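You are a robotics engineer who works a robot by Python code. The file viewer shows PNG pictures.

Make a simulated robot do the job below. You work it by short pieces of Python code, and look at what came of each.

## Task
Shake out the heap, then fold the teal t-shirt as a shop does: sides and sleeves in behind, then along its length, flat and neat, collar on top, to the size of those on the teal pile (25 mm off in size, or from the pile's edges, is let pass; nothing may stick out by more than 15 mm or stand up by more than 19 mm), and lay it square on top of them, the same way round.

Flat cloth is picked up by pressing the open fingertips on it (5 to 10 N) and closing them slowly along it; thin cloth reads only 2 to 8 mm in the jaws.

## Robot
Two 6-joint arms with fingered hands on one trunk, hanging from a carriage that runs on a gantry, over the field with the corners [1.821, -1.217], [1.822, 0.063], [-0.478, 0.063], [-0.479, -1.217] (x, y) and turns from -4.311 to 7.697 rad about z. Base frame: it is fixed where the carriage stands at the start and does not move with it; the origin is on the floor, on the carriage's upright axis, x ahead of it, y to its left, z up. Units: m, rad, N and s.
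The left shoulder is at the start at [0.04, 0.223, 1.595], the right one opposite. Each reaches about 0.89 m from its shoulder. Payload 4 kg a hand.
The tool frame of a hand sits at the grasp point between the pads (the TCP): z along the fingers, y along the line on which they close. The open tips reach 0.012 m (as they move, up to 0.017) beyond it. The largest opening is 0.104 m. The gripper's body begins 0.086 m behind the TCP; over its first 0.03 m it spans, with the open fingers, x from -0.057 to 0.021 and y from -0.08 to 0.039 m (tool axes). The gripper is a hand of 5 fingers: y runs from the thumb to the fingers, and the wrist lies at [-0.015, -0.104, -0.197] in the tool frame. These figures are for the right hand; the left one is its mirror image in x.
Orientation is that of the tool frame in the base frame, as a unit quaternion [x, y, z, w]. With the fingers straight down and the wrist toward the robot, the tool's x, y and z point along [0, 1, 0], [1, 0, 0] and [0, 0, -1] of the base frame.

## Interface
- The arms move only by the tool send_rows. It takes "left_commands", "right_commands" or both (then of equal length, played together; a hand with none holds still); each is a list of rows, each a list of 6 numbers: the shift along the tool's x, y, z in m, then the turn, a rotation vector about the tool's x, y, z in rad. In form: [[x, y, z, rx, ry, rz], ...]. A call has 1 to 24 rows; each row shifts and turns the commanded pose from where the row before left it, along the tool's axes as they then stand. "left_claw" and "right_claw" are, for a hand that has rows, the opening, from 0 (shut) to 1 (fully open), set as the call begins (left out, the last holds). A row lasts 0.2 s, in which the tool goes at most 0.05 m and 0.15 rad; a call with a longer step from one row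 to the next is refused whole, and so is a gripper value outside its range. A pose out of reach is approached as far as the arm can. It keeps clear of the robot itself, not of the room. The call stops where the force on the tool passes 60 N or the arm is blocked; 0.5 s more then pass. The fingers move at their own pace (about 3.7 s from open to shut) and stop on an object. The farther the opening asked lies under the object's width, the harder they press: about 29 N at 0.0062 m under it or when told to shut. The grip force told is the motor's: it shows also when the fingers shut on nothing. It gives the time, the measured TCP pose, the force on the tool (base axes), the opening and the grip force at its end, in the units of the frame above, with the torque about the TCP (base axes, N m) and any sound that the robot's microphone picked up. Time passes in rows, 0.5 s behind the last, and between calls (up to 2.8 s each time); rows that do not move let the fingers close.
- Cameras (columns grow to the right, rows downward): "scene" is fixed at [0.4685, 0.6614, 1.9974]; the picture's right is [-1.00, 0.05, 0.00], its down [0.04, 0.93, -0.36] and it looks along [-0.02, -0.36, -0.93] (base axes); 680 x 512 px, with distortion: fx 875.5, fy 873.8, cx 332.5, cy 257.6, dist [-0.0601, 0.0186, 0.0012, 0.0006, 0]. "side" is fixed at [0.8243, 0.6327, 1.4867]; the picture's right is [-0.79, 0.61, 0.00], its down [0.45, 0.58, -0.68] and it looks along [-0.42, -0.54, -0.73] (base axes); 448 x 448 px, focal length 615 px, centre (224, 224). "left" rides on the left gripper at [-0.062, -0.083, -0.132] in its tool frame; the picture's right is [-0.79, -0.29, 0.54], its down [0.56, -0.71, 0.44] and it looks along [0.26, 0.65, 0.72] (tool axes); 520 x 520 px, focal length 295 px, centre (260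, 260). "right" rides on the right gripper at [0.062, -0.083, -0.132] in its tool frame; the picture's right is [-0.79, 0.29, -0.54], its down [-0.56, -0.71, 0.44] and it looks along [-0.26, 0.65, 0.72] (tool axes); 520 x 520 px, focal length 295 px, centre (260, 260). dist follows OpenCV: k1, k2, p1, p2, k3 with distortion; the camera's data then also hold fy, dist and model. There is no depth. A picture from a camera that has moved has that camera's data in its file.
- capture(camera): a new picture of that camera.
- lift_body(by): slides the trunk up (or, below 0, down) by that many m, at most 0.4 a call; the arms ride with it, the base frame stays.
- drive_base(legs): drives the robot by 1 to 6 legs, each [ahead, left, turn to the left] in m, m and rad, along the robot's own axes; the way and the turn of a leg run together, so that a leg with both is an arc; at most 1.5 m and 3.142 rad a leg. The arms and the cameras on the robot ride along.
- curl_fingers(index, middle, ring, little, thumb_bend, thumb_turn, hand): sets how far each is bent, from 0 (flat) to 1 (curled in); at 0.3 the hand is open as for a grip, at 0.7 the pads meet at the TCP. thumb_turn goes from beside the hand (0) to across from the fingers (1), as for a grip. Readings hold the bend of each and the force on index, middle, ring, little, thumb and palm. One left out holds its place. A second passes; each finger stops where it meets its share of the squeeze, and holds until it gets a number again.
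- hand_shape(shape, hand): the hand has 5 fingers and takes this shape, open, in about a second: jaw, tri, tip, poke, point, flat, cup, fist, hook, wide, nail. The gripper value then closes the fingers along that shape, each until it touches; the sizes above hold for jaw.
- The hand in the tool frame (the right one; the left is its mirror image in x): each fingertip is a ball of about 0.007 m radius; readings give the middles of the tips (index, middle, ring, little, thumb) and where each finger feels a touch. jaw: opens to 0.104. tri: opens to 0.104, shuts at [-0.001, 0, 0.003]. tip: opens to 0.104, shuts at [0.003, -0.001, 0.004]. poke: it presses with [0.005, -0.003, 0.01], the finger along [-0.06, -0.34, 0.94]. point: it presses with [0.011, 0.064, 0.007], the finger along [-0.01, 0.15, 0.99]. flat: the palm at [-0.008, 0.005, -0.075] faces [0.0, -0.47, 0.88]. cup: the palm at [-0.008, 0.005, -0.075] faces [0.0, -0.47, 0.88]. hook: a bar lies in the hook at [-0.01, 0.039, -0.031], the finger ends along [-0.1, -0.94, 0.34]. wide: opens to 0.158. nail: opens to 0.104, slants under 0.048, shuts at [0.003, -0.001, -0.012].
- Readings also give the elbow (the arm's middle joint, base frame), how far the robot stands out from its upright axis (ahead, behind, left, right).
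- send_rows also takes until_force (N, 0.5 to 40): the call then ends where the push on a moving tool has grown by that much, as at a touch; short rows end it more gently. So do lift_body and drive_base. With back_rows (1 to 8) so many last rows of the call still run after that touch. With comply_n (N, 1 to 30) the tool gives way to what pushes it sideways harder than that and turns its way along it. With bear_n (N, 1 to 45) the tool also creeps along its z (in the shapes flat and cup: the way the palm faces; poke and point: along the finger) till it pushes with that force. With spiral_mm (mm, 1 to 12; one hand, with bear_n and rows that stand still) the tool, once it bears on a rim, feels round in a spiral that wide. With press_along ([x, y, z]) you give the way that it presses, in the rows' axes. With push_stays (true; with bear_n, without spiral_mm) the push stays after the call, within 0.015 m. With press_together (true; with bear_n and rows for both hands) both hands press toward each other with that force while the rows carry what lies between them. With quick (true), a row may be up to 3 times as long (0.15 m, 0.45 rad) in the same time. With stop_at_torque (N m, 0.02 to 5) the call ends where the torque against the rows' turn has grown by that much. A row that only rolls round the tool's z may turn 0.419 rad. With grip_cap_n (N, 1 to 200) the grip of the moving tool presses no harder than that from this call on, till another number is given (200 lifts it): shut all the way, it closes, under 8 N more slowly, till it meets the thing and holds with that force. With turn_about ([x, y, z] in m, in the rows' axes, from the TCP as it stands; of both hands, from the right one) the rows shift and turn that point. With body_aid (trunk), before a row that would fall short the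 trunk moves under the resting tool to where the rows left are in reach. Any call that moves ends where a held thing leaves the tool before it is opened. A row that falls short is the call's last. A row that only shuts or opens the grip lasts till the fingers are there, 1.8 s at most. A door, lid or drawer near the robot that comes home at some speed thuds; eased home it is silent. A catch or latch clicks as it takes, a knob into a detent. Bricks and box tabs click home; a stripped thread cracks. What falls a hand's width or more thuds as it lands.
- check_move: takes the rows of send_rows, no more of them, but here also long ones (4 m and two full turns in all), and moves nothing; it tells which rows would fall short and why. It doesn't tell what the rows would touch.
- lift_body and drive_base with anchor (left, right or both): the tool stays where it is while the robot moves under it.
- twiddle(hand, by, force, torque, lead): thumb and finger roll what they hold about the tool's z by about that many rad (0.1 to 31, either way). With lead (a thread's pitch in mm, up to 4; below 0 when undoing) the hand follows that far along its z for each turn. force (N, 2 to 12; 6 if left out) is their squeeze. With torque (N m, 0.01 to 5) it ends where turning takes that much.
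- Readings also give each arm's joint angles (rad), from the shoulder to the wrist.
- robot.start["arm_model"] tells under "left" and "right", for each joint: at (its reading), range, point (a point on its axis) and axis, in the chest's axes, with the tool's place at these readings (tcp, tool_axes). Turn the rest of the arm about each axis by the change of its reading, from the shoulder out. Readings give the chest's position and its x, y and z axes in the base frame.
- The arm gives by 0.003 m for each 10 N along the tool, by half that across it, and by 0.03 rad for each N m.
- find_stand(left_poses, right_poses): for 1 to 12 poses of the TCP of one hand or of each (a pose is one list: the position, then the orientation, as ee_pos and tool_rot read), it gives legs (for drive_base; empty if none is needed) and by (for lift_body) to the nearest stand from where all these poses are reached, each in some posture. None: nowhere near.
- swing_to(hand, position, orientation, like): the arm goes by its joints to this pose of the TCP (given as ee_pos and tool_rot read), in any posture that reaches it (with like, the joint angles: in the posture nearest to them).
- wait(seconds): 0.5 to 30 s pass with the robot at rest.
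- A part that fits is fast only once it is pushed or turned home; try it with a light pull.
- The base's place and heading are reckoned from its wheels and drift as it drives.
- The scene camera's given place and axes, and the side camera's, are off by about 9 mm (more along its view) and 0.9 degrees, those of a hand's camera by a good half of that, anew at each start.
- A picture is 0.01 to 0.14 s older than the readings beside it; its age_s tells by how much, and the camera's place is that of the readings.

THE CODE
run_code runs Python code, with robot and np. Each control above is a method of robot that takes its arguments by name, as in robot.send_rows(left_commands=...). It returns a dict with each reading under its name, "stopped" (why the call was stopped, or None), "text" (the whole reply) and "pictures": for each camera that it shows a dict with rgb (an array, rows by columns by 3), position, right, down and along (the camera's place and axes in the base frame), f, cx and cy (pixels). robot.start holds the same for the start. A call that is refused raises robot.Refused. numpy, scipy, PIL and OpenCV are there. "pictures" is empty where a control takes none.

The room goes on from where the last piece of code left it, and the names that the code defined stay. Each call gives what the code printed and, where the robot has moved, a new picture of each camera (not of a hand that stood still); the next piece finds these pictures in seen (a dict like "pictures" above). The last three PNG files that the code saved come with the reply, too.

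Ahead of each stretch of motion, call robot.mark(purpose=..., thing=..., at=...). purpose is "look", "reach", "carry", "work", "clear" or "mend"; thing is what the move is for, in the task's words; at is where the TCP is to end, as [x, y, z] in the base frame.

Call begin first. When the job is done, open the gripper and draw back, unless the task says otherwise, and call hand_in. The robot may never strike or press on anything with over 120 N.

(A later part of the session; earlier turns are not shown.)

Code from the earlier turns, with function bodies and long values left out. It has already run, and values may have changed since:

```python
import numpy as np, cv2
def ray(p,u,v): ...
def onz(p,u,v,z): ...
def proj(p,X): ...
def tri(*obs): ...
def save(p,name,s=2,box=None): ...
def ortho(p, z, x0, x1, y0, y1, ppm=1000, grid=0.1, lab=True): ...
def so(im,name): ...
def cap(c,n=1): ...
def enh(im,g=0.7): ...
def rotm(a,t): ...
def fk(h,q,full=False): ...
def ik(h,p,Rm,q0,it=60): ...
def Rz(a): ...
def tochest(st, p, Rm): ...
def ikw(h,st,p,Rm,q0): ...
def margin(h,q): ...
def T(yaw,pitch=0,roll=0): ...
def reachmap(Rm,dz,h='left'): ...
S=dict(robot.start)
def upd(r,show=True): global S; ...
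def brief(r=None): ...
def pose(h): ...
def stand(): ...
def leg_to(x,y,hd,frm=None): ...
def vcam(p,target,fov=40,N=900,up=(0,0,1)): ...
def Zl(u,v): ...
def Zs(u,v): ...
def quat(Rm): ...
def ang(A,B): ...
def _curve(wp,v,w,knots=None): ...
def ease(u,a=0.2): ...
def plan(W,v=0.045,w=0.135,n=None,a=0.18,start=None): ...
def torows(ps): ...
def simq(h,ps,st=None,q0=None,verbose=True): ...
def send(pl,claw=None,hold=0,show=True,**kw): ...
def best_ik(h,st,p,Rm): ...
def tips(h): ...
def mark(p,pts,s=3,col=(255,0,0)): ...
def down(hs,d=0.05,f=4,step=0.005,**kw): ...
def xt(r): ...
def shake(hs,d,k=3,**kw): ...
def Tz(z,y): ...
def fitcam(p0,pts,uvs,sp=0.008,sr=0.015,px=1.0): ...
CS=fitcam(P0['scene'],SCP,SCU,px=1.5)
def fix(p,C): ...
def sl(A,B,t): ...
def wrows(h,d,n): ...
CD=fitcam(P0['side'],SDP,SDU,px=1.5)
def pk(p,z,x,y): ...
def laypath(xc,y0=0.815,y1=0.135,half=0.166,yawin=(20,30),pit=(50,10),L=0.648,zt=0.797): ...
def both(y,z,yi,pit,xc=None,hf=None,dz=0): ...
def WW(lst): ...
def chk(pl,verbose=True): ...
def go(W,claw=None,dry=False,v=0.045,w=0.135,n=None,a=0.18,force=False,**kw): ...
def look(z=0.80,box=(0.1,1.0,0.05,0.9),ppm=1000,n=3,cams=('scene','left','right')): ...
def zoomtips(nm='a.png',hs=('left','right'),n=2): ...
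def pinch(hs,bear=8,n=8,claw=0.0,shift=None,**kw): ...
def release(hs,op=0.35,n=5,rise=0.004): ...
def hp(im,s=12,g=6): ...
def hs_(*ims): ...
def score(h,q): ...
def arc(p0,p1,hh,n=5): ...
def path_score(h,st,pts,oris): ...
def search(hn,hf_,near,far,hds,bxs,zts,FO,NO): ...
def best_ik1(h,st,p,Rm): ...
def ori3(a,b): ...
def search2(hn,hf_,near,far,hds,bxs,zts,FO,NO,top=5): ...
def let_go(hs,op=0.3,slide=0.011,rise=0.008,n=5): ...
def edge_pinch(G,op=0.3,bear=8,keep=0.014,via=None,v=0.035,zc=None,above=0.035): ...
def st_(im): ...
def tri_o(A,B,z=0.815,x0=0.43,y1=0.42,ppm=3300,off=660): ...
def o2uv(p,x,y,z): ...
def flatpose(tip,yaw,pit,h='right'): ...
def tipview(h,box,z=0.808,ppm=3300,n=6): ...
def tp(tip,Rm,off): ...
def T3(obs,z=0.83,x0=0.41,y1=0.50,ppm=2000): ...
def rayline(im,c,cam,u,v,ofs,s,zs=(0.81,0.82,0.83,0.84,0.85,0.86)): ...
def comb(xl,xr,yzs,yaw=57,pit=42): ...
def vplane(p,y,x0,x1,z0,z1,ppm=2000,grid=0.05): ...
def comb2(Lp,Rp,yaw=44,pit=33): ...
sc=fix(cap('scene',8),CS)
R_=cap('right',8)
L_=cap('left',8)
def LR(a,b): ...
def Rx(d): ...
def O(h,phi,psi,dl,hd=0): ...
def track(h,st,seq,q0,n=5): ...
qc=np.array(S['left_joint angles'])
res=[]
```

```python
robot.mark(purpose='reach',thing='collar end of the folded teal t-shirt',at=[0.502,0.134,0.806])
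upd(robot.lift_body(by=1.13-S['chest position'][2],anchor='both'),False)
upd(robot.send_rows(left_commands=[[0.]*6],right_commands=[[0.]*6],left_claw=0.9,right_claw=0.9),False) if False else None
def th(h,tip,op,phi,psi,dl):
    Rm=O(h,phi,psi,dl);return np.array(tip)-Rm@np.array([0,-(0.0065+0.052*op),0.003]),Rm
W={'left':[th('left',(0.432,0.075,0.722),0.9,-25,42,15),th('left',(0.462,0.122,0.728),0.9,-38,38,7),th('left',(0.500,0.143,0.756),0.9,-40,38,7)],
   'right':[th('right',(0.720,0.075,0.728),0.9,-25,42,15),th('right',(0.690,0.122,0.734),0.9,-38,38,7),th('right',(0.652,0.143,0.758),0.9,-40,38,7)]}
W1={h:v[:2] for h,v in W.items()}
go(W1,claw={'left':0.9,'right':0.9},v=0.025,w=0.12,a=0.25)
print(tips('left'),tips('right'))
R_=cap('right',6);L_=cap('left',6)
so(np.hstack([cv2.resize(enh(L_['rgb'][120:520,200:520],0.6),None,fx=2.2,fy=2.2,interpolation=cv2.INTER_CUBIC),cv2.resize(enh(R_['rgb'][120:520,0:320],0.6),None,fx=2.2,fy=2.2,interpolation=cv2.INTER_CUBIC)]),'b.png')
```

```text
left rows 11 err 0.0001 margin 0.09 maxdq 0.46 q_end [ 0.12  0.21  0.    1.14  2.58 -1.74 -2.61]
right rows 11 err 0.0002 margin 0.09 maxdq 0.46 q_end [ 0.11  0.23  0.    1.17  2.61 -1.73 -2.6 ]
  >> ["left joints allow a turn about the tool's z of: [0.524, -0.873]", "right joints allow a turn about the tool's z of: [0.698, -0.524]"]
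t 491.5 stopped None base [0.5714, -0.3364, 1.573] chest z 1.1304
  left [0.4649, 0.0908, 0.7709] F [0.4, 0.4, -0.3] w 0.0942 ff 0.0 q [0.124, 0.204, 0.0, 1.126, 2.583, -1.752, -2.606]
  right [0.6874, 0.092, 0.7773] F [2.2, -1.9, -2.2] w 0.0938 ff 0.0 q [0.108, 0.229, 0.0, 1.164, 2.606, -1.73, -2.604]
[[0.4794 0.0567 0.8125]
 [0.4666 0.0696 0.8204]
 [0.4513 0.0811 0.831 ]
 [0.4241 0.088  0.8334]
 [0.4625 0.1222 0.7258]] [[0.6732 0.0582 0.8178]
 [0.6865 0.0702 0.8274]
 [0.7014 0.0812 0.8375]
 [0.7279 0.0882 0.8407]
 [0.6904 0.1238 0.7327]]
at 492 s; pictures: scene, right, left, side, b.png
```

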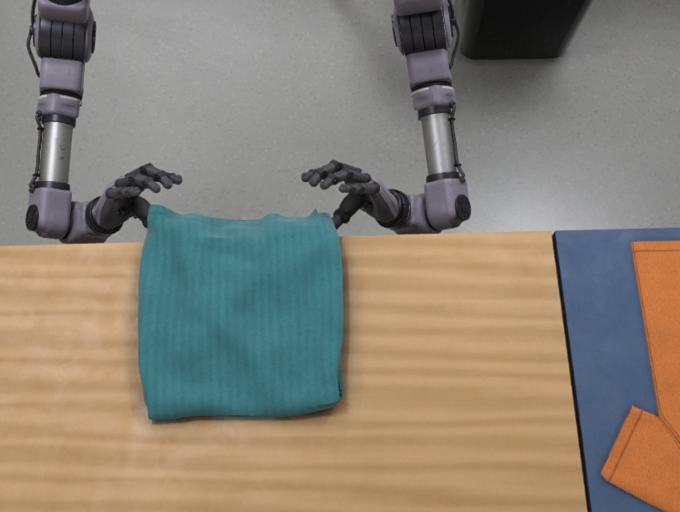

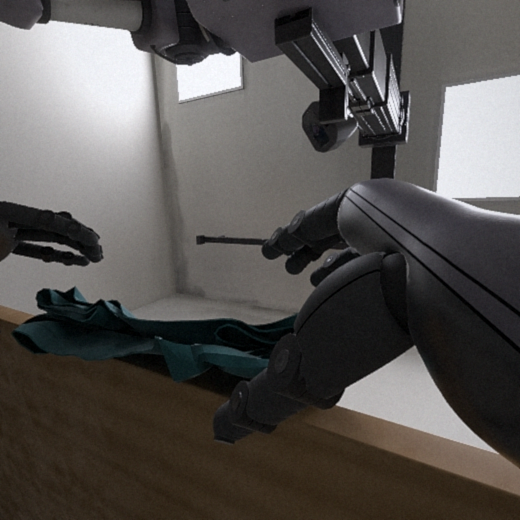

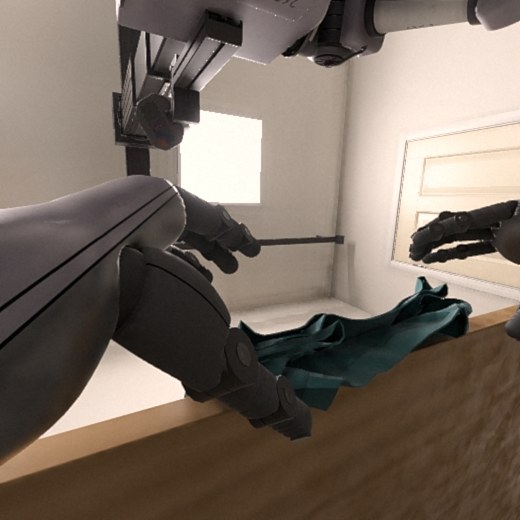

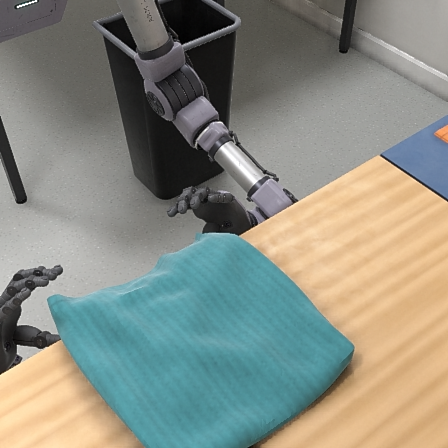

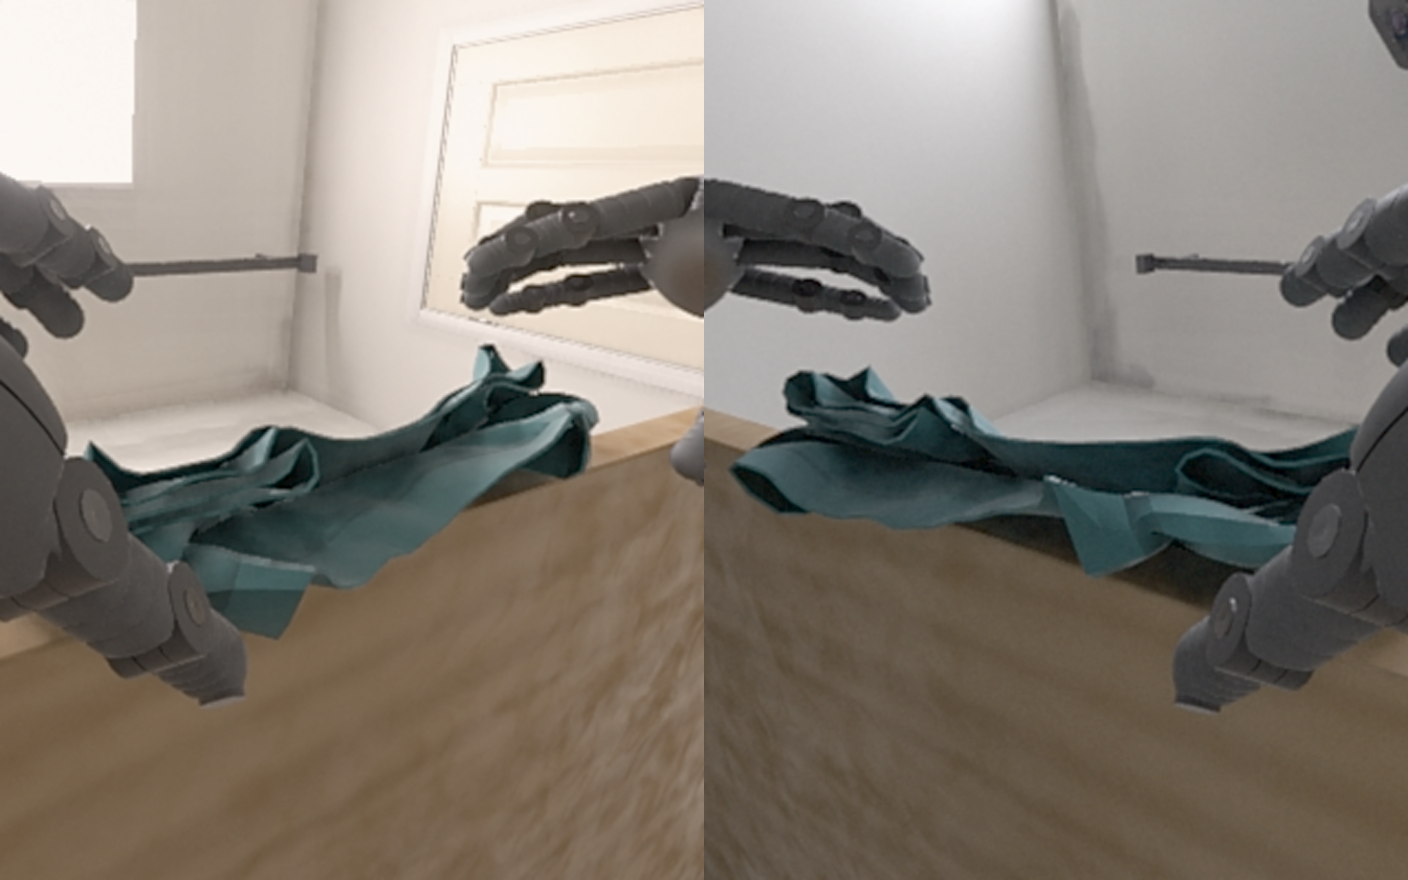

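```python
W={'left':[th('left',(0.480,0.143,0.736),0.9,-40,38,7),th('left',(0.500,0.145,0.759),0.9,-40,38,7)],
   'right':[th('right',(0.672,0.142,0.742),0.9,-40,38,7),th('right',(0.652,0.144,0.761),0.9,-40,38,7)]}
go(W,v=0.012,a=0.25)
print(tips('left'),tips('right'),S['left_finger forces'],S['right_finger forces'])
R_=cap('right',8);L_=cap('left',8)
so(np.hstack([cv2.resize(enh(L_['rgb'][180:480,170:520],0.5),None,fx=2,fy=2,interpolation=cv2.INTER_CUBIC),cv2.resize(enh(R_['rgb'][180:480,0:350],0.5),None,fx=2,fy=2,interpolation=cv2.INTER_CUBIC)]),'b.png')
```

```text
left rows 7 err 0.0002 margin 0.25 maxdq 0.05 q_end [ 0.15  0.14  0.    1.22  2.52 -1.66 -2.59]
right rows 7 err 0.0002 margin 0.26 maxdq 0.04 q_end [ 0.14  0.16  0.    1.23  2.54 -1.66 -2.59]
  >> ["left joints allow a turn about the tool's z of: [0.698, -1.92]", "right joints allow a turn about the tool's z of: [1.92, -0.698]"]
t 493.3 stopped None base [0.5714, -0.3364, 1.573] chest z 1.1304
  left [0.5026, 0.1125, 0.8005] F [0.2, 0.3, -0.6] w 0.0942 ff 0.0 q [0.15, 0.138, 0.0, 1.22, 2.513, -1.663, -2.592]
  right [0.6484, 0.1117, 0.8031] F [2.2, -2.2, -2.2] w 0.0938 ff 0.1 q [0.138, 0.155, 0.0, 1.237, 2.539, -1.655, -2.588]
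[[0.5179 0.0768 0.8405]
 [0.5051 0.0892 0.849 ]
 [0.4899 0.1002 0.8603]
 [0.4626 0.1068 0.8634]
 [0.4994 0.1457 0.7568]] [[0.6341 0.0766 0.8425]
 [0.6475 0.0883 0.8525]
 [0.6623 0.099  0.8629]
 [0.6888 0.1059 0.8663]
 [0.6515 0.1449 0.7595]] [0.0, 0.0, 0.0, 0.0, 0.0, 0.0] [0.0, 0.0, 0.1, 0.0, 0.0, 0.1]
at 493 s; pictures: scene, right, left, side, b.png
```

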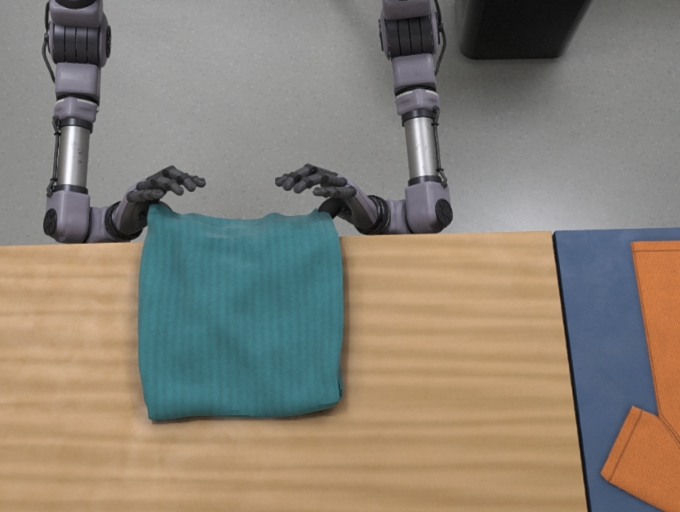

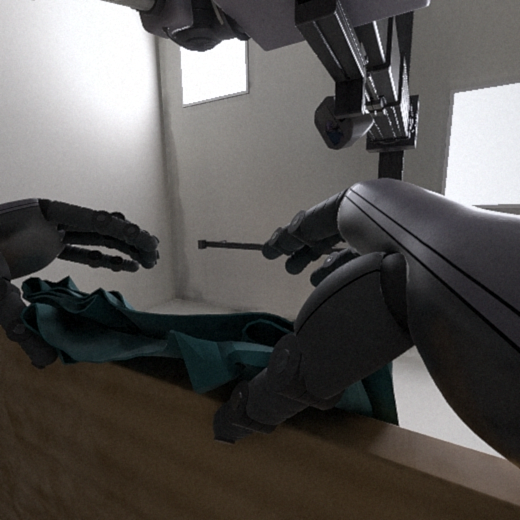

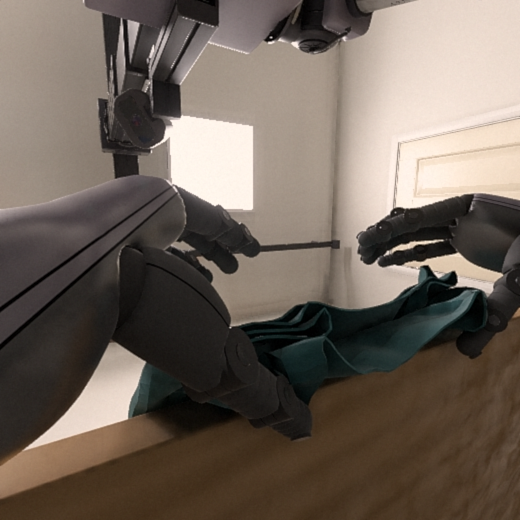

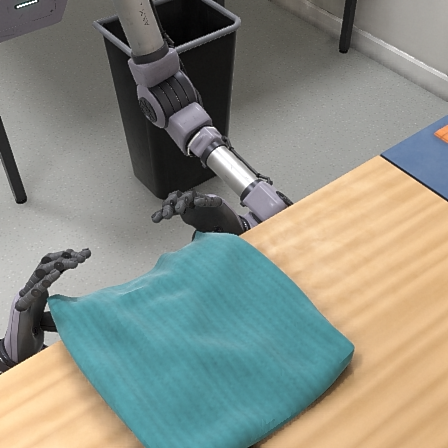

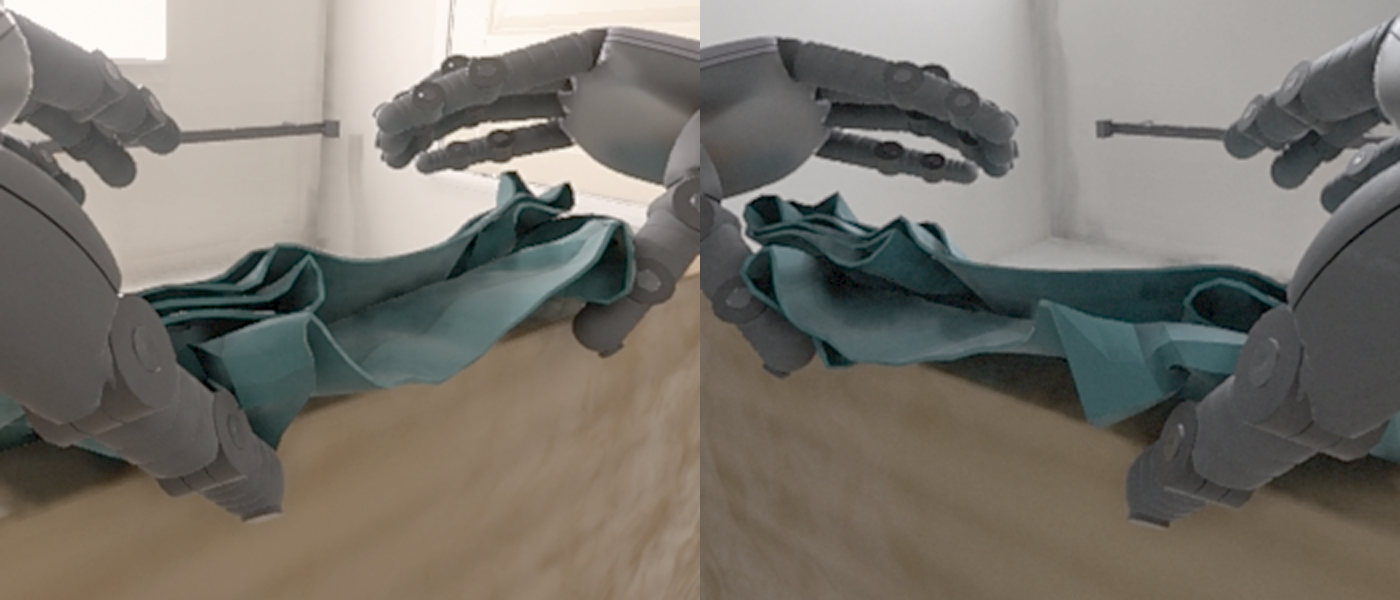

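```python
def lerp_path(pts,u):
    pts=np.array(pts,float);k=np.linspace(0,1,len(pts));return np.array([np.interp(u,k,pts[:,i]) for i in range(pts.shape[1])])
N=12;pl={}
for h,x in (('left',0.500),('right',0.652)):
    t0=tips(h)[4];ps=[pose(h)]
    for i in range(1,N+1):
        u=i/N;op=max(0.32,0.9-0.054*i)
        tip=lerp_path([t0,(x,0.140,0.769),(x,0.138,0.783),(x,0.1365,0.795)],u)
        ps.append(th(h,tip,op,-40+28*u,38,7+5*u))
    pl[h]=ps;simq(h,ps)
assert chk(pl)
send(pl,{'left':0.32,'right':0.32})
print(tips('left'),tips('right'),S['left_finger forces'],S['right_finger forces'])
R_=cap('right',8);L_=cap('left',8);sc=fix(cap('scene',6),CS);sd=fix(cap('side',6),CD)
so(np.hstack([cv2.resize(enh(L_['rgb'][180:480,170:520],0.5),None,fx=2,fy=2,interpolation=cv2.INTER_CUBIC),cv2.resize(enh(R_['rgb'][180:480,0:350],0.5),None,fx=2,fy=2,interpolation=cv2.INTER_CUBIC)]),'b.png')
so(np.hstack([enh(ortho(c,0.82,0.40,0.75,0.04,0.48,1900,grid=0.05),0.7) for c in (sc,sd)]),'c.png')
```

```text
left rows 12 err 0.0000 margin 0.34 maxdq 0.06 q_end [-0.06  0.19  0.    1.7   2.37 -1.03 -2.04]
right rows 12 err 0.0000 margin 0.32 maxdq 0.06 q_end [-0.06  0.21  0.    1.7   2.4  -1.03 -2.05]
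  >> ["left joints allow a turn about the tool's z of: [2.094, -1.047]", "right joints allow a turn about the tool's z of: [1.047, -2.094]"]
t 496.3 stopped None base [0.5714, -0.3364, 1.573] chest z 1.1304
  left [0.5014, 0.1328, 0.8187] F [0.3, 0.6, -0.5] w 0.0326 ff 0.0 q [-0.059, 0.183, 0.0, 1.703, 2.375, -1.031, -2.049]
  right [0.6508, 0.1328, 0.818] F [1.5, -1.7, -2.1] w 0.032 ff 0.0 q [-0.058, 0.215, 0.0, 1.696, 2.405, -1.037, -2.058]
[[0.5132 0.1273 0.8396]
 [0.5016 0.1418 0.8439]
 [0.4885 0.1536 0.847 ]
 [0.4655 0.1598 0.8514]
 [0.4997 0.137  0.7936]] [[0.6392 0.1269 0.8401]
 [0.6497 0.1411 0.842 ]
 [0.6643 0.1513 0.8456]
 [0.6857 0.1608 0.8518]
 [0.6528 0.1366 0.7937]] [0.0, 0.0, 0.1, 0.0, 0.0, 0.0] [0.0, 0.0, 0.0, 0.0, 0.1, 0.1]
at 496 s; pictures: scene, right, left, side, b.png, c.png
```

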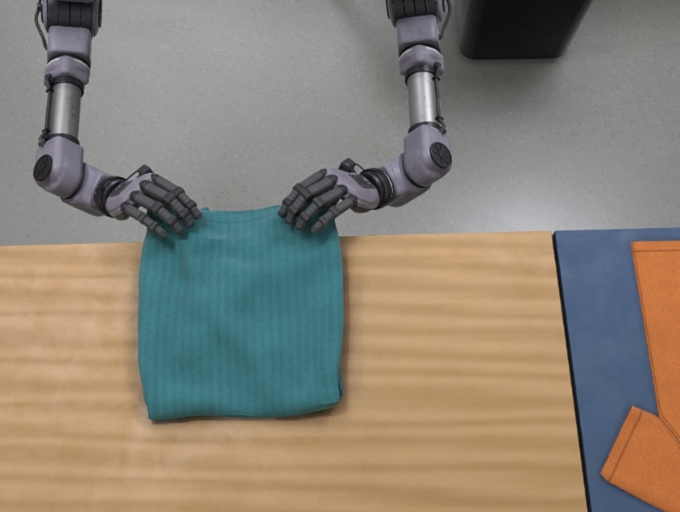

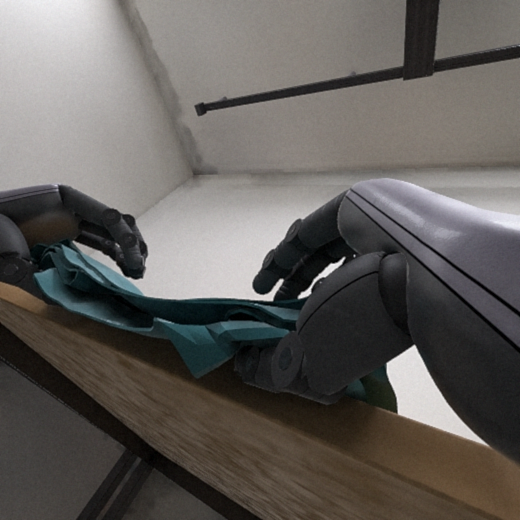

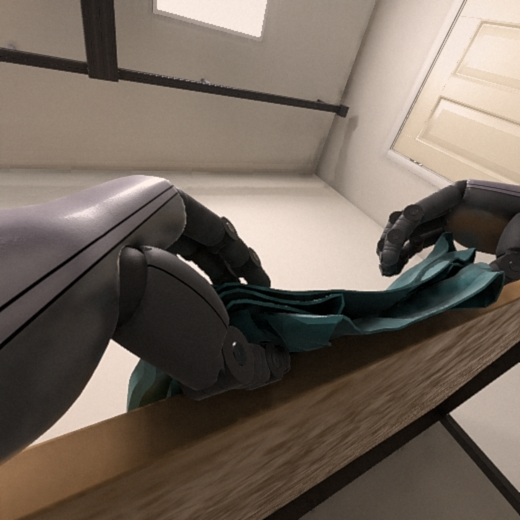

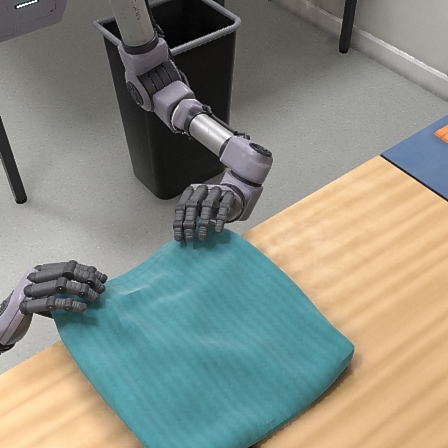

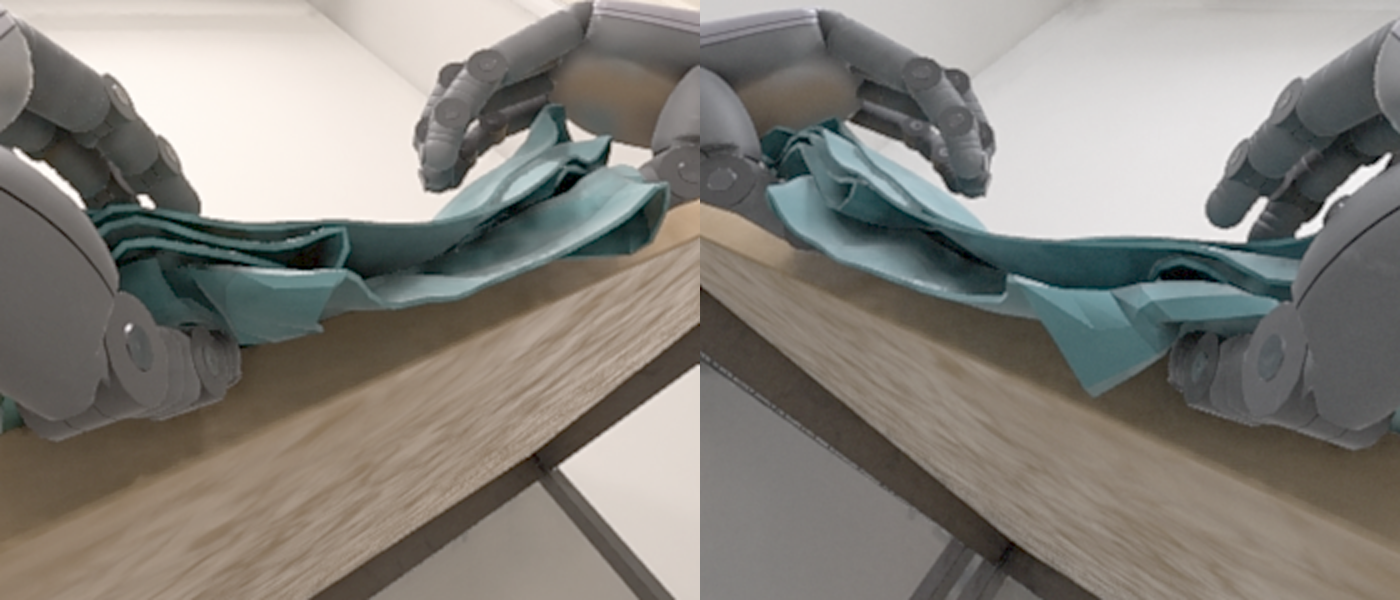

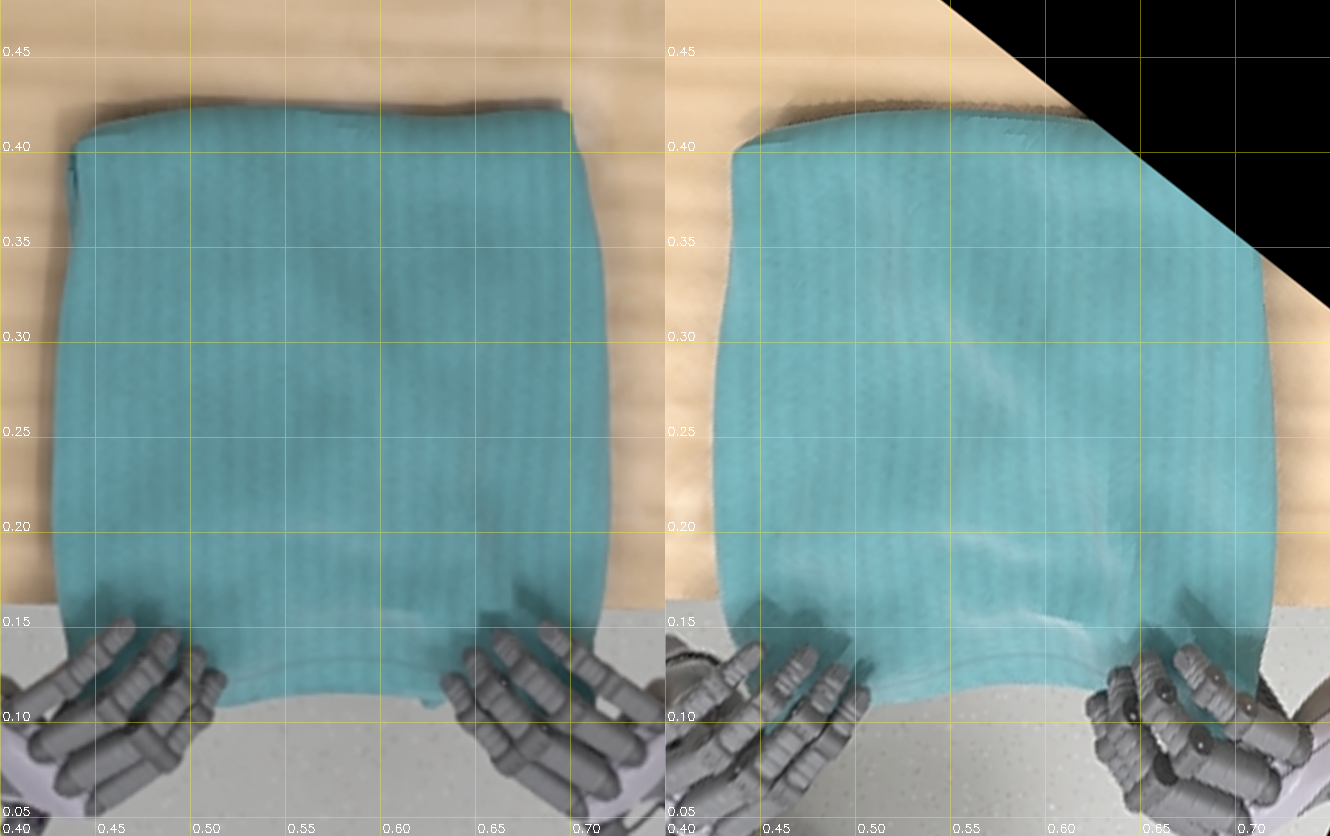

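```python
W={h:[th(h,(x,0.1375,0.799),0.32,10,38,12)] for h,x in (('left',0.501),('right',0.651))}
go(W,v=0.02,w=0.13,a=0.2,show=False)
W={h:[th(h,(x,0.1375,0.803),0.03,10,38,12)] for h,x in (('left',0.501),('right',0.651))}
pl=plan(W,n=5,a=0.05);assert chk(pl)
send(pl,{'left':0.0,'right':0.0},hold=3)
for h in ('left','right'):
    f=np.array(S[h+'_fingertips']);print(h,f[:,1],tips(h)[[0,1,4]],S[h+'_finger forces'])
R_=cap('right',8);L_=cap('left',8);sc=fix(cap('scene',6),CS);sd=fix(cap('side',6),CD)
so(np.hstack([cv2.resize(enh(L_['rgb'][180:480,170:520],0.55),None,fx=2,fy=2,interpolation=cv2.INTER_CUBIC),cv2.resize(enh(R_['rgb'][180:480,0:350],0.55),None,fx=2,fy=2,interpolation=cv2.INTER_CUBIC)]),'b.png')
so(np.hstack([enh(ortho(c,0.82,0.40,0.75,0.04,0.48,1900,grid=0.05),0.7) for c in (sc,sd)]),'c.png')
```

```text
left rows 4 err 0.0001 margin 0.48 maxdq 0.23 q_end [-0.12  0.15  0.    1.96  1.92 -0.76 -1.38]
right rows 4 err 0.0001 margin 0.46 maxdq 0.23 q_end [-0.12  0.18  0.    1.96  1.96 -0.75 -1.39]
  >> ["left joints allow a turn about the tool's z of: [2.269, -0.698]", "right joints allow a turn about the tool's z of: [0.698, -2.443]"]
t 500.1 stopped None base [0.5714, -0.3364, 1.573] chest z 1.1305
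  left [0.5008, 0.14, 0.8144] F [0.7, 1.6, 6.2] w 0.0 ff 28.4 q [-0.131, 0.161, 0.0, 1.944, 1.963, -0.771, -1.428]
  right [0.6519, 0.1393, 0.814] F [1.5, 0.1, 2.7] w 0.0 ff 28.4 q [-0.138, 0.199, 0.0, 1.937, 2.028, -0.754, -1.464]
left [ 0.0072  0.0055  0.0044  0.0029 -0.0126] [[0.5093 0.1403 0.8204]
 [0.4996 0.152  0.8168]
 [0.5013 0.139  0.8012]] [0.0, 0.0, 0.1, 0.0, 0.0, 0.0]
right [ 0.0056  0.0063  0.0048  0.0029 -0.0128] [[0.6441 0.1396 0.8185]
 [0.6526 0.1516 0.8171]
 [0.6505 0.1387 0.8004]] [0.0, 0.0, 0.1, 0.1, 0.1, 0.0]
at 512 s; pictures: scene, right, left, side, b.png, c.png
```

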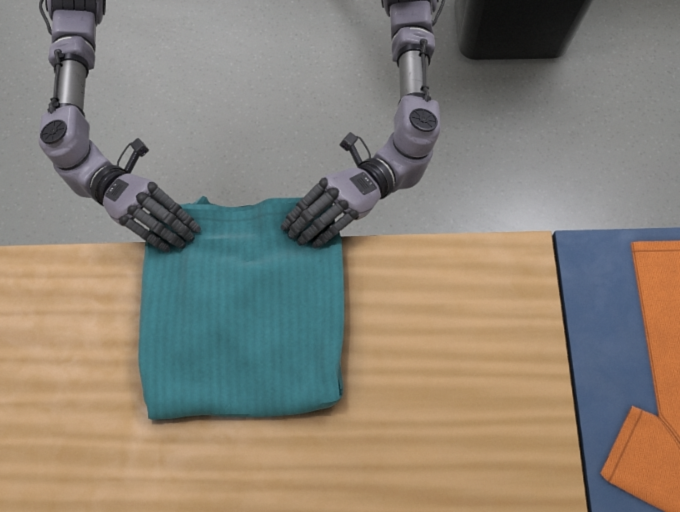

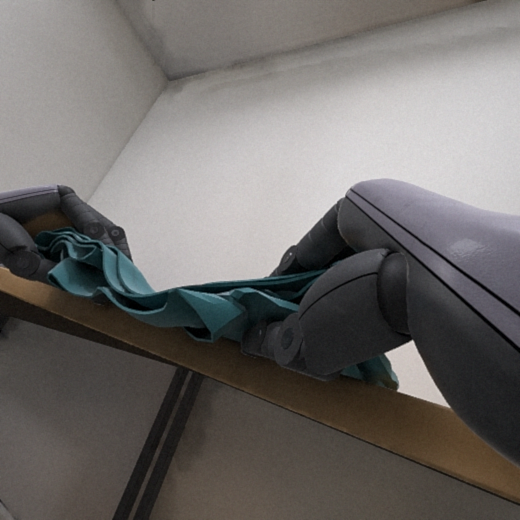

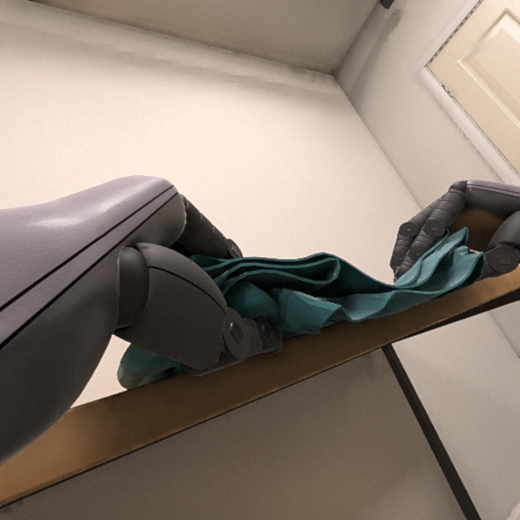

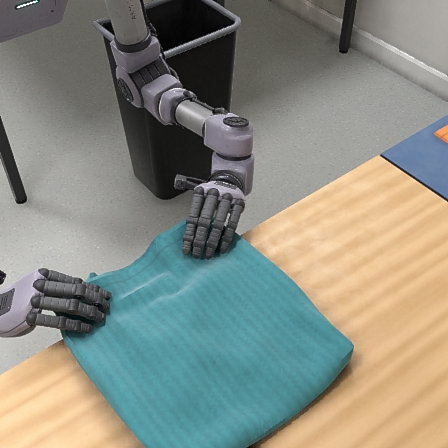

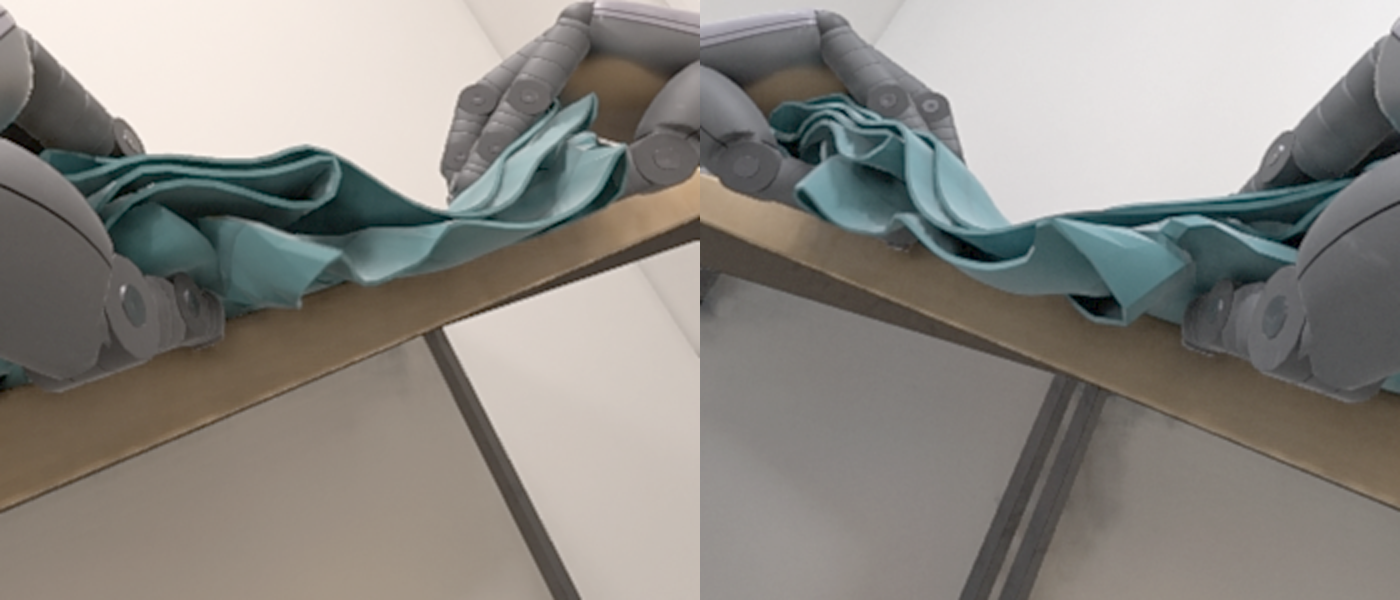

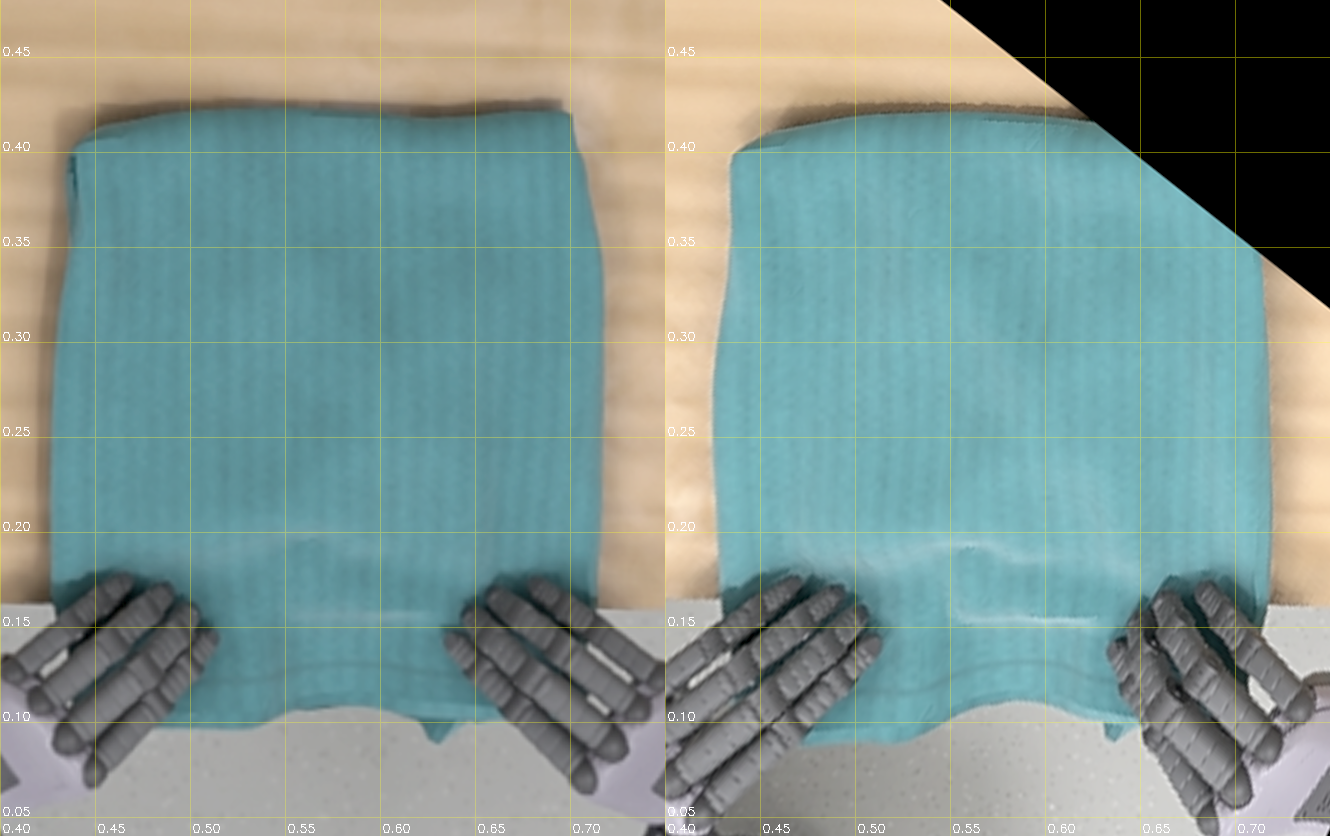

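```python
brief()
print(S.keys())
```

```text
t 500.1 stopped None base [0.5714, -0.3364, 1.573] chest z 1.1305
  left [0.5008, 0.14, 0.8144] F [0.7, 1.6, 6.2] w 0.0 ff 28.4 q [-0.131, 0.161, 0.0, 1.944, 1.963, -0.771, -1.428]
  right [0.6519, 0.1393, 0.814] F [1.5, 0.1, 2.7] w 0.0 ff 28.4 q [-0.138, 0.199, 0.0, 1.937, 2.028, -0.754, -1.464]
dict_keys(['stopped', 'text', 'time_s', 'left_ee_pos', 'left_tool_rot', 'left_contact_force', 'left_torque', 'left_gripper_width', 'left_finger_force', 'left_shape', 'left_bend', 'left_finger forces', 'left_fingertips', 'left_joint angles', 'left_elbow', 'right_ee_pos', 'right_tool_rot', 'right_contact_force', 'right_torque', 'right_gripper_width', 'right_finger_force', 'right_shape', 'right_bend', 'right_finger forces', 'right_fingertips', 'right_joint angles', 'right_elbow', 'trunk travel left (down, up)', 'robot x, y, heading', 'stands out', 'chest position', 'chest axes', 'pictures', 'arm_model', 'cut short', "left joints allow a turn about the tool's z of", 'stopped in row 4 (left hand)', 'left_mean force', 'right_mean force', "right joints allow a turn about the tool's z of", 'left hand out of reach, approached as far as the arm can', 'left_touch', 'right_touch'])
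at 512 s; pictures: none, as the robot has not moved
```

```python
ps=cap('scene',2);so(ps['rgb'],'a.png')
pl_=cap('left',2);pr_=cap('right',2)
so(np.hstack([pl_['rgb'],pr_['rgb']]),'b.png')
pd=cap('side',2);so(pd['rgb'],'c.png')
print(S['trunk travel left (down, up)'],S['stands out'],S['chest position'])
```

```text
[-0.303, 0.497] [0.51, 0.09, 0.33, 0.35] [0.5731, -0.3344, 1.1305]
at 520 s; pictures: a.png, b.png, c.png
```

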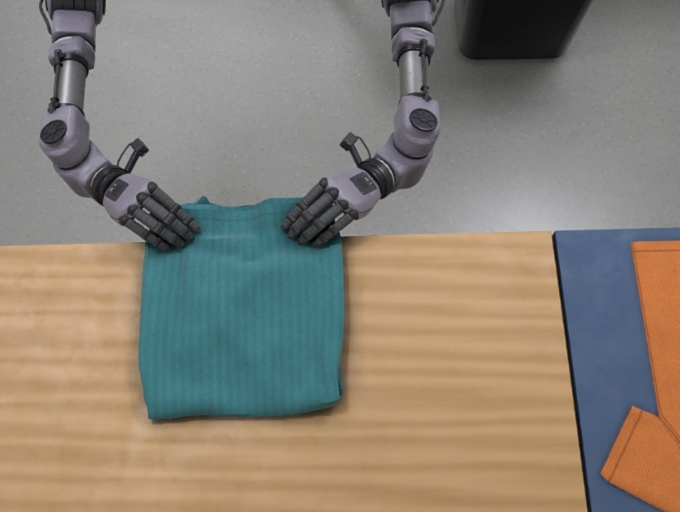

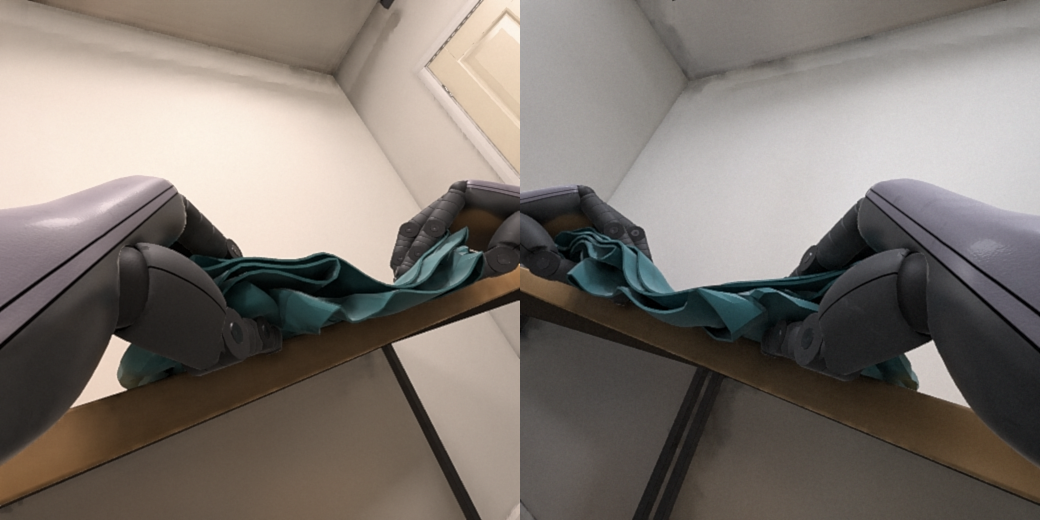

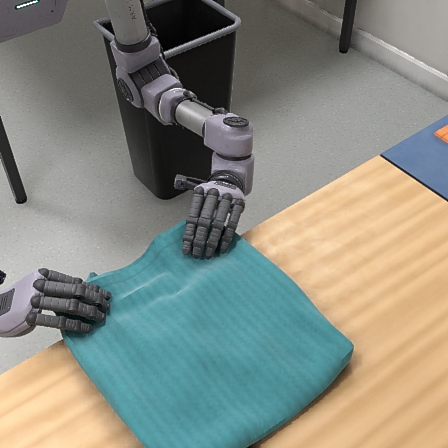

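```python
st=stand();print(st)
P0={h:pose(h)[0] for h in ('left','right')}
for up,fw in [(0.10,0.10),(0.12,0.12),(0.14,0.14),(0.16,0.16),(0.18,0.18),(0.2,0.2),(0.08,0.1)]:
  for phi,psi,dl in [(60,30,5),(70,25,0),(80,25,0),(90,20,0),(90,30,0),(70,35,10),(90,35,10)]:
    out=[]
    for h in ('left','right'):
        s,q=track(h,st,[(P0[h],(10,38,12)),(P0[h]+[0,fw,up],(phi,psi,dl))],S[h+'_joint angles'],n=8)
        out.append(round(s,2))
    print(up,fw,phi,psi,dl,out,q.round(2))
```

```text
(0.5731, -0.3344, 1.573, 1.1305)
0.1 0.1 60 30 5 [np.float64(0.14), np.float64(0.18)] [ 0.28  0.03  0.    2.    0.98 -1.1   0.19]
0.1 0.1 70 25 0 [np.float64(0.14), np.float64(0.17)] [ 0.27  0.02  0.    1.99  0.96 -1.09  0.36]
0.1 0.1 80 25 0 [np.float64(0.12), np.float64(0.16)] [ 0.32  0.01  0.    1.99  0.88 -1.23  0.54]
0.1 0.1 90 20 0 [np.float64(0.15), np.float64(0.18)] [ 0.35  0.03  0.    1.96  0.92 -1.3   0.72]
0.1 0.1 90 30 0 [np.float64(0.08), np.float64(0.11)] [ 0.4  -0.04  0.    1.98  0.74 -1.46  0.68]
0.1 0.1 70 35 10 [np.float64(0.11), np.float64(0.14)] [ 0.4  -0.01  0.    1.97  0.83 -1.39  0.37]
0.1 0.1 90 35 10 [np.float64(0.1), np.float64(0.13)] [ 0.53 -0.01  0.    1.87  0.81 -1.64  0.65]
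0.12 0.12 60 30 5 [np.float64(0.14), np.float64(0.17)] [ 0.36  0.02  0.    1.95  0.96 -1.12  0.21]
0.12 0.12 70 25 0 [np.float64(0.14), np.float64(0.17)] [ 0.35  0.02  0.    1.95  0.95 -1.12  0.39]
0.12 0.12 80 25 0 [np.float64(0.12), np.float64(0.16)] [ 0.4   0.01  0.    1.94  0.87 -1.25  0.57]
0.12 0.12 90 20 0 [np.float64(0.15), np.float64(0.18)] [ 0.43  0.03  0.    1.9   0.91 -1.31  0.74]
0.12 0.12 90 30 0 [np.float64(0.08), np.float64(0.11)] [ 0.49 -0.04  0.    1.92  0.73 -1.47  0.69]
0.12 0.12 70 35 10 [np.float64(0.11), np.float64(0.14)] [ 0.48 -0.01  0.    1.92  0.82 -1.4   0.39]
0.12 0.12 90 35 10 [np.float64(0.1), np.float64(0.13)] [ 0.61 -0.01  0.    1.8   0.81 -1.65  0.66]
0.14 0.14 60 30 5 [np.float64(0.14), np.float64(0.17)] [ 0.44  0.02  0.    1.9   0.95 -1.14  0.23]
0.14 0.14 70 25 0 [np.float64(0.13), np.float64(0.17)] [ 0.43  0.02  0.    1.89  0.93 -1.13  0.41]
0.14 0.14 80 25 0 [np.float64(0.12), np.float64(0.15)] [ 0.48  0.    0.    1.88  0.86 -1.27  0.58]
0.14 0.14 90 20 0 [np.float64(0.15), np.float64(0.18)] [ 0.51  0.03  0.    1.84  0.9  -1.33  0.76]
0.14 0.14 90 30 0 [np.float64(0.09), np.float64(0.12)] [ 0.57 -0.03  0.    1.86  0.73 -1.48  0.71]
0.14 0.14 70 35 10 [np.float64(0.11), np.float64(0.14)] [ 0.56 -0.01  0.    1.85  0.82 -1.41  0.4 ]
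0.14 0.14 90 35 10 [np.float64(0.1), np.float64(0.14)] [ 0.69 -0.01  0.    1.72  0.81 -1.65  0.66]
0.16 0.16 60 30 5 [np.float64(0.14), np.float64(0.17)] [ 0.52  0.02  0.    1.83  0.94 -1.15  0.25]
0.16 0.16 70 25 0 [np.float64(0.13), np.float64(0.16)] [ 0.51  0.01  0.    1.83  0.93 -1.15  0.42]
0.16 0.16 80 25 0 [np.float64(0.12), np.float64(0.15)] [ 0.56  0.    0.    1.82  0.86 -1.28  0.59]
0.16 0.16 90 20 0 [np.float64(0.15), np.float64(0.17)] [ 0.59  0.02  0.    1.78  0.9  -1.34  0.76]
0.16 0.16 90 30 0 [np.float64(0.09), np.float64(0.12)] [ 0.65 -0.03  0.    1.78  0.74 -1.48  0.71]
0.16 0.16 70 35 10 [np.float64(0.11), np.float64(0.14)] [ 0.64 -0.01  0.    1.78  0.82 -1.42  0.41]
0.16 0.16 90 35 10 [np.float64(0.1), np.float64(0.14)] [ 0.77 -0.01  0.    1.64  0.81 -1.65  0.66]
0.18 0.18 60 30 5 [np.float64(0.14), np.float64(0.17)] [ 0.6   0.02  0.    1.77  0.94 -1.16  0.26]
0.18 0.18 70 25 0 [np.float64(0.13), np.float64(0.16)] [ 0.59  0.01  0.    1.77  0.92 -1.15  0.44]
0.18 0.18 80 25 0 [np.float64(0.13), np.float64(0.16)] [ 0.64  0.    0.    1.75  0.86 -1.28  0.6 ]
0.18 0.18 90 20 0 [np.float64(0.15), np.float64(0.18)] [ 0.67  0.02  0.    1.7   0.9  -1.34  0.77]
0.18 0.18 90 30 0 [np.float64(0.09), np.float64(0.12)] [ 0.73 -0.03  0.    1.7   0.74 -1.48  0.72]
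0.18 0.18 70 35 10 [np.float64(0.11), np.float64(0.14)] [ 0.72 -0.01  0.    1.7   0.82 -1.42  0.41]
0.18 0.18 90 35 10 [np.float64(0.1), np.float64(0.14)] [ 0.85 -0.01  0.    1.54  0.81 -1.64  0.65]
0.2 0.2 60 30 5 [np.float64(0.14), np.float64(0.17)] [ 0.68  0.01  0.    1.69  0.94 -1.16  0.26]
0.2 0.2 70 25 0 [np.float64(0.14), np.float64(0.17)] [ 0.67  0.01  0.    1.69  0.92 -1.16  0.44]
0.2 0.2 80 25 0 [np.float64(0.14), np.float64(0.16)] [ 0.72  0.    0.    1.67  0.85 -1.29  0.6 ]
0.2 0.2 90 20 0 [np.float64(0.16), np.float64(0.19)] [ 0.75  0.02  0.    1.62  0.9  -1.34  0.77]
0.2 0.2 90 30 0 [np.float64(0.1), np.float64(0.13)] [ 0.81 -0.03  0.    1.61  0.74 -1.48  0.72]
0.2 0.2 70 35 10 [np.float64(0.11), np.float64(0.14)] [ 0.8  -0.01  0.    1.61  0.82 -1.41  0.41]
0.2 0.2 90 35 10 [np.float64(0.11), np.float64(0.14)] [ 0.94 -0.01  0.    1.44  0.81 -1.62  0.64]
0.08 0.1 60 30 5 [np.float64(0.15), np.float64(0.18)] [ 0.26  0.03  0.    1.96  1.01 -1.07  0.13]
0.08 0.1 70 25 0 [np.float64(0.14), np.float64(0.18)] [ 0.25  0.03  0.    1.96  0.99 -1.06  0.31]
0.08 0.1 80 25 0 [np.float64(0.13), np.float64(0.16)] [ 0.29  0.01  0.    1.96  0.89 -1.2   0.5 ]
0.08 0.1 90 20 0 [np.float64(0.15), np.float64(0.18)] [ 0.32  0.03  0.    1.93  0.93 -1.26  0.68]
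0.08 0.1 90 30 0 [np.float64(0.08), np.float64(0.11)] [ 0.37 -0.04  0.    1.95  0.74 -1.42  0.64]
0.08 0.1 70 35 10 [np.float64(0.11), np.float64(0.14)] [ 0.37 -0.01  0.    1.95  0.84 -1.35  0.33]
0.08 0.1 90 35 10 [np.float64(0.1), np.float64(0.14)] [ 0.5  -0.01  0.    1.85  0.81 -1.6   0.61]
at 520 s; pictures: none, as the robot has not moved
```

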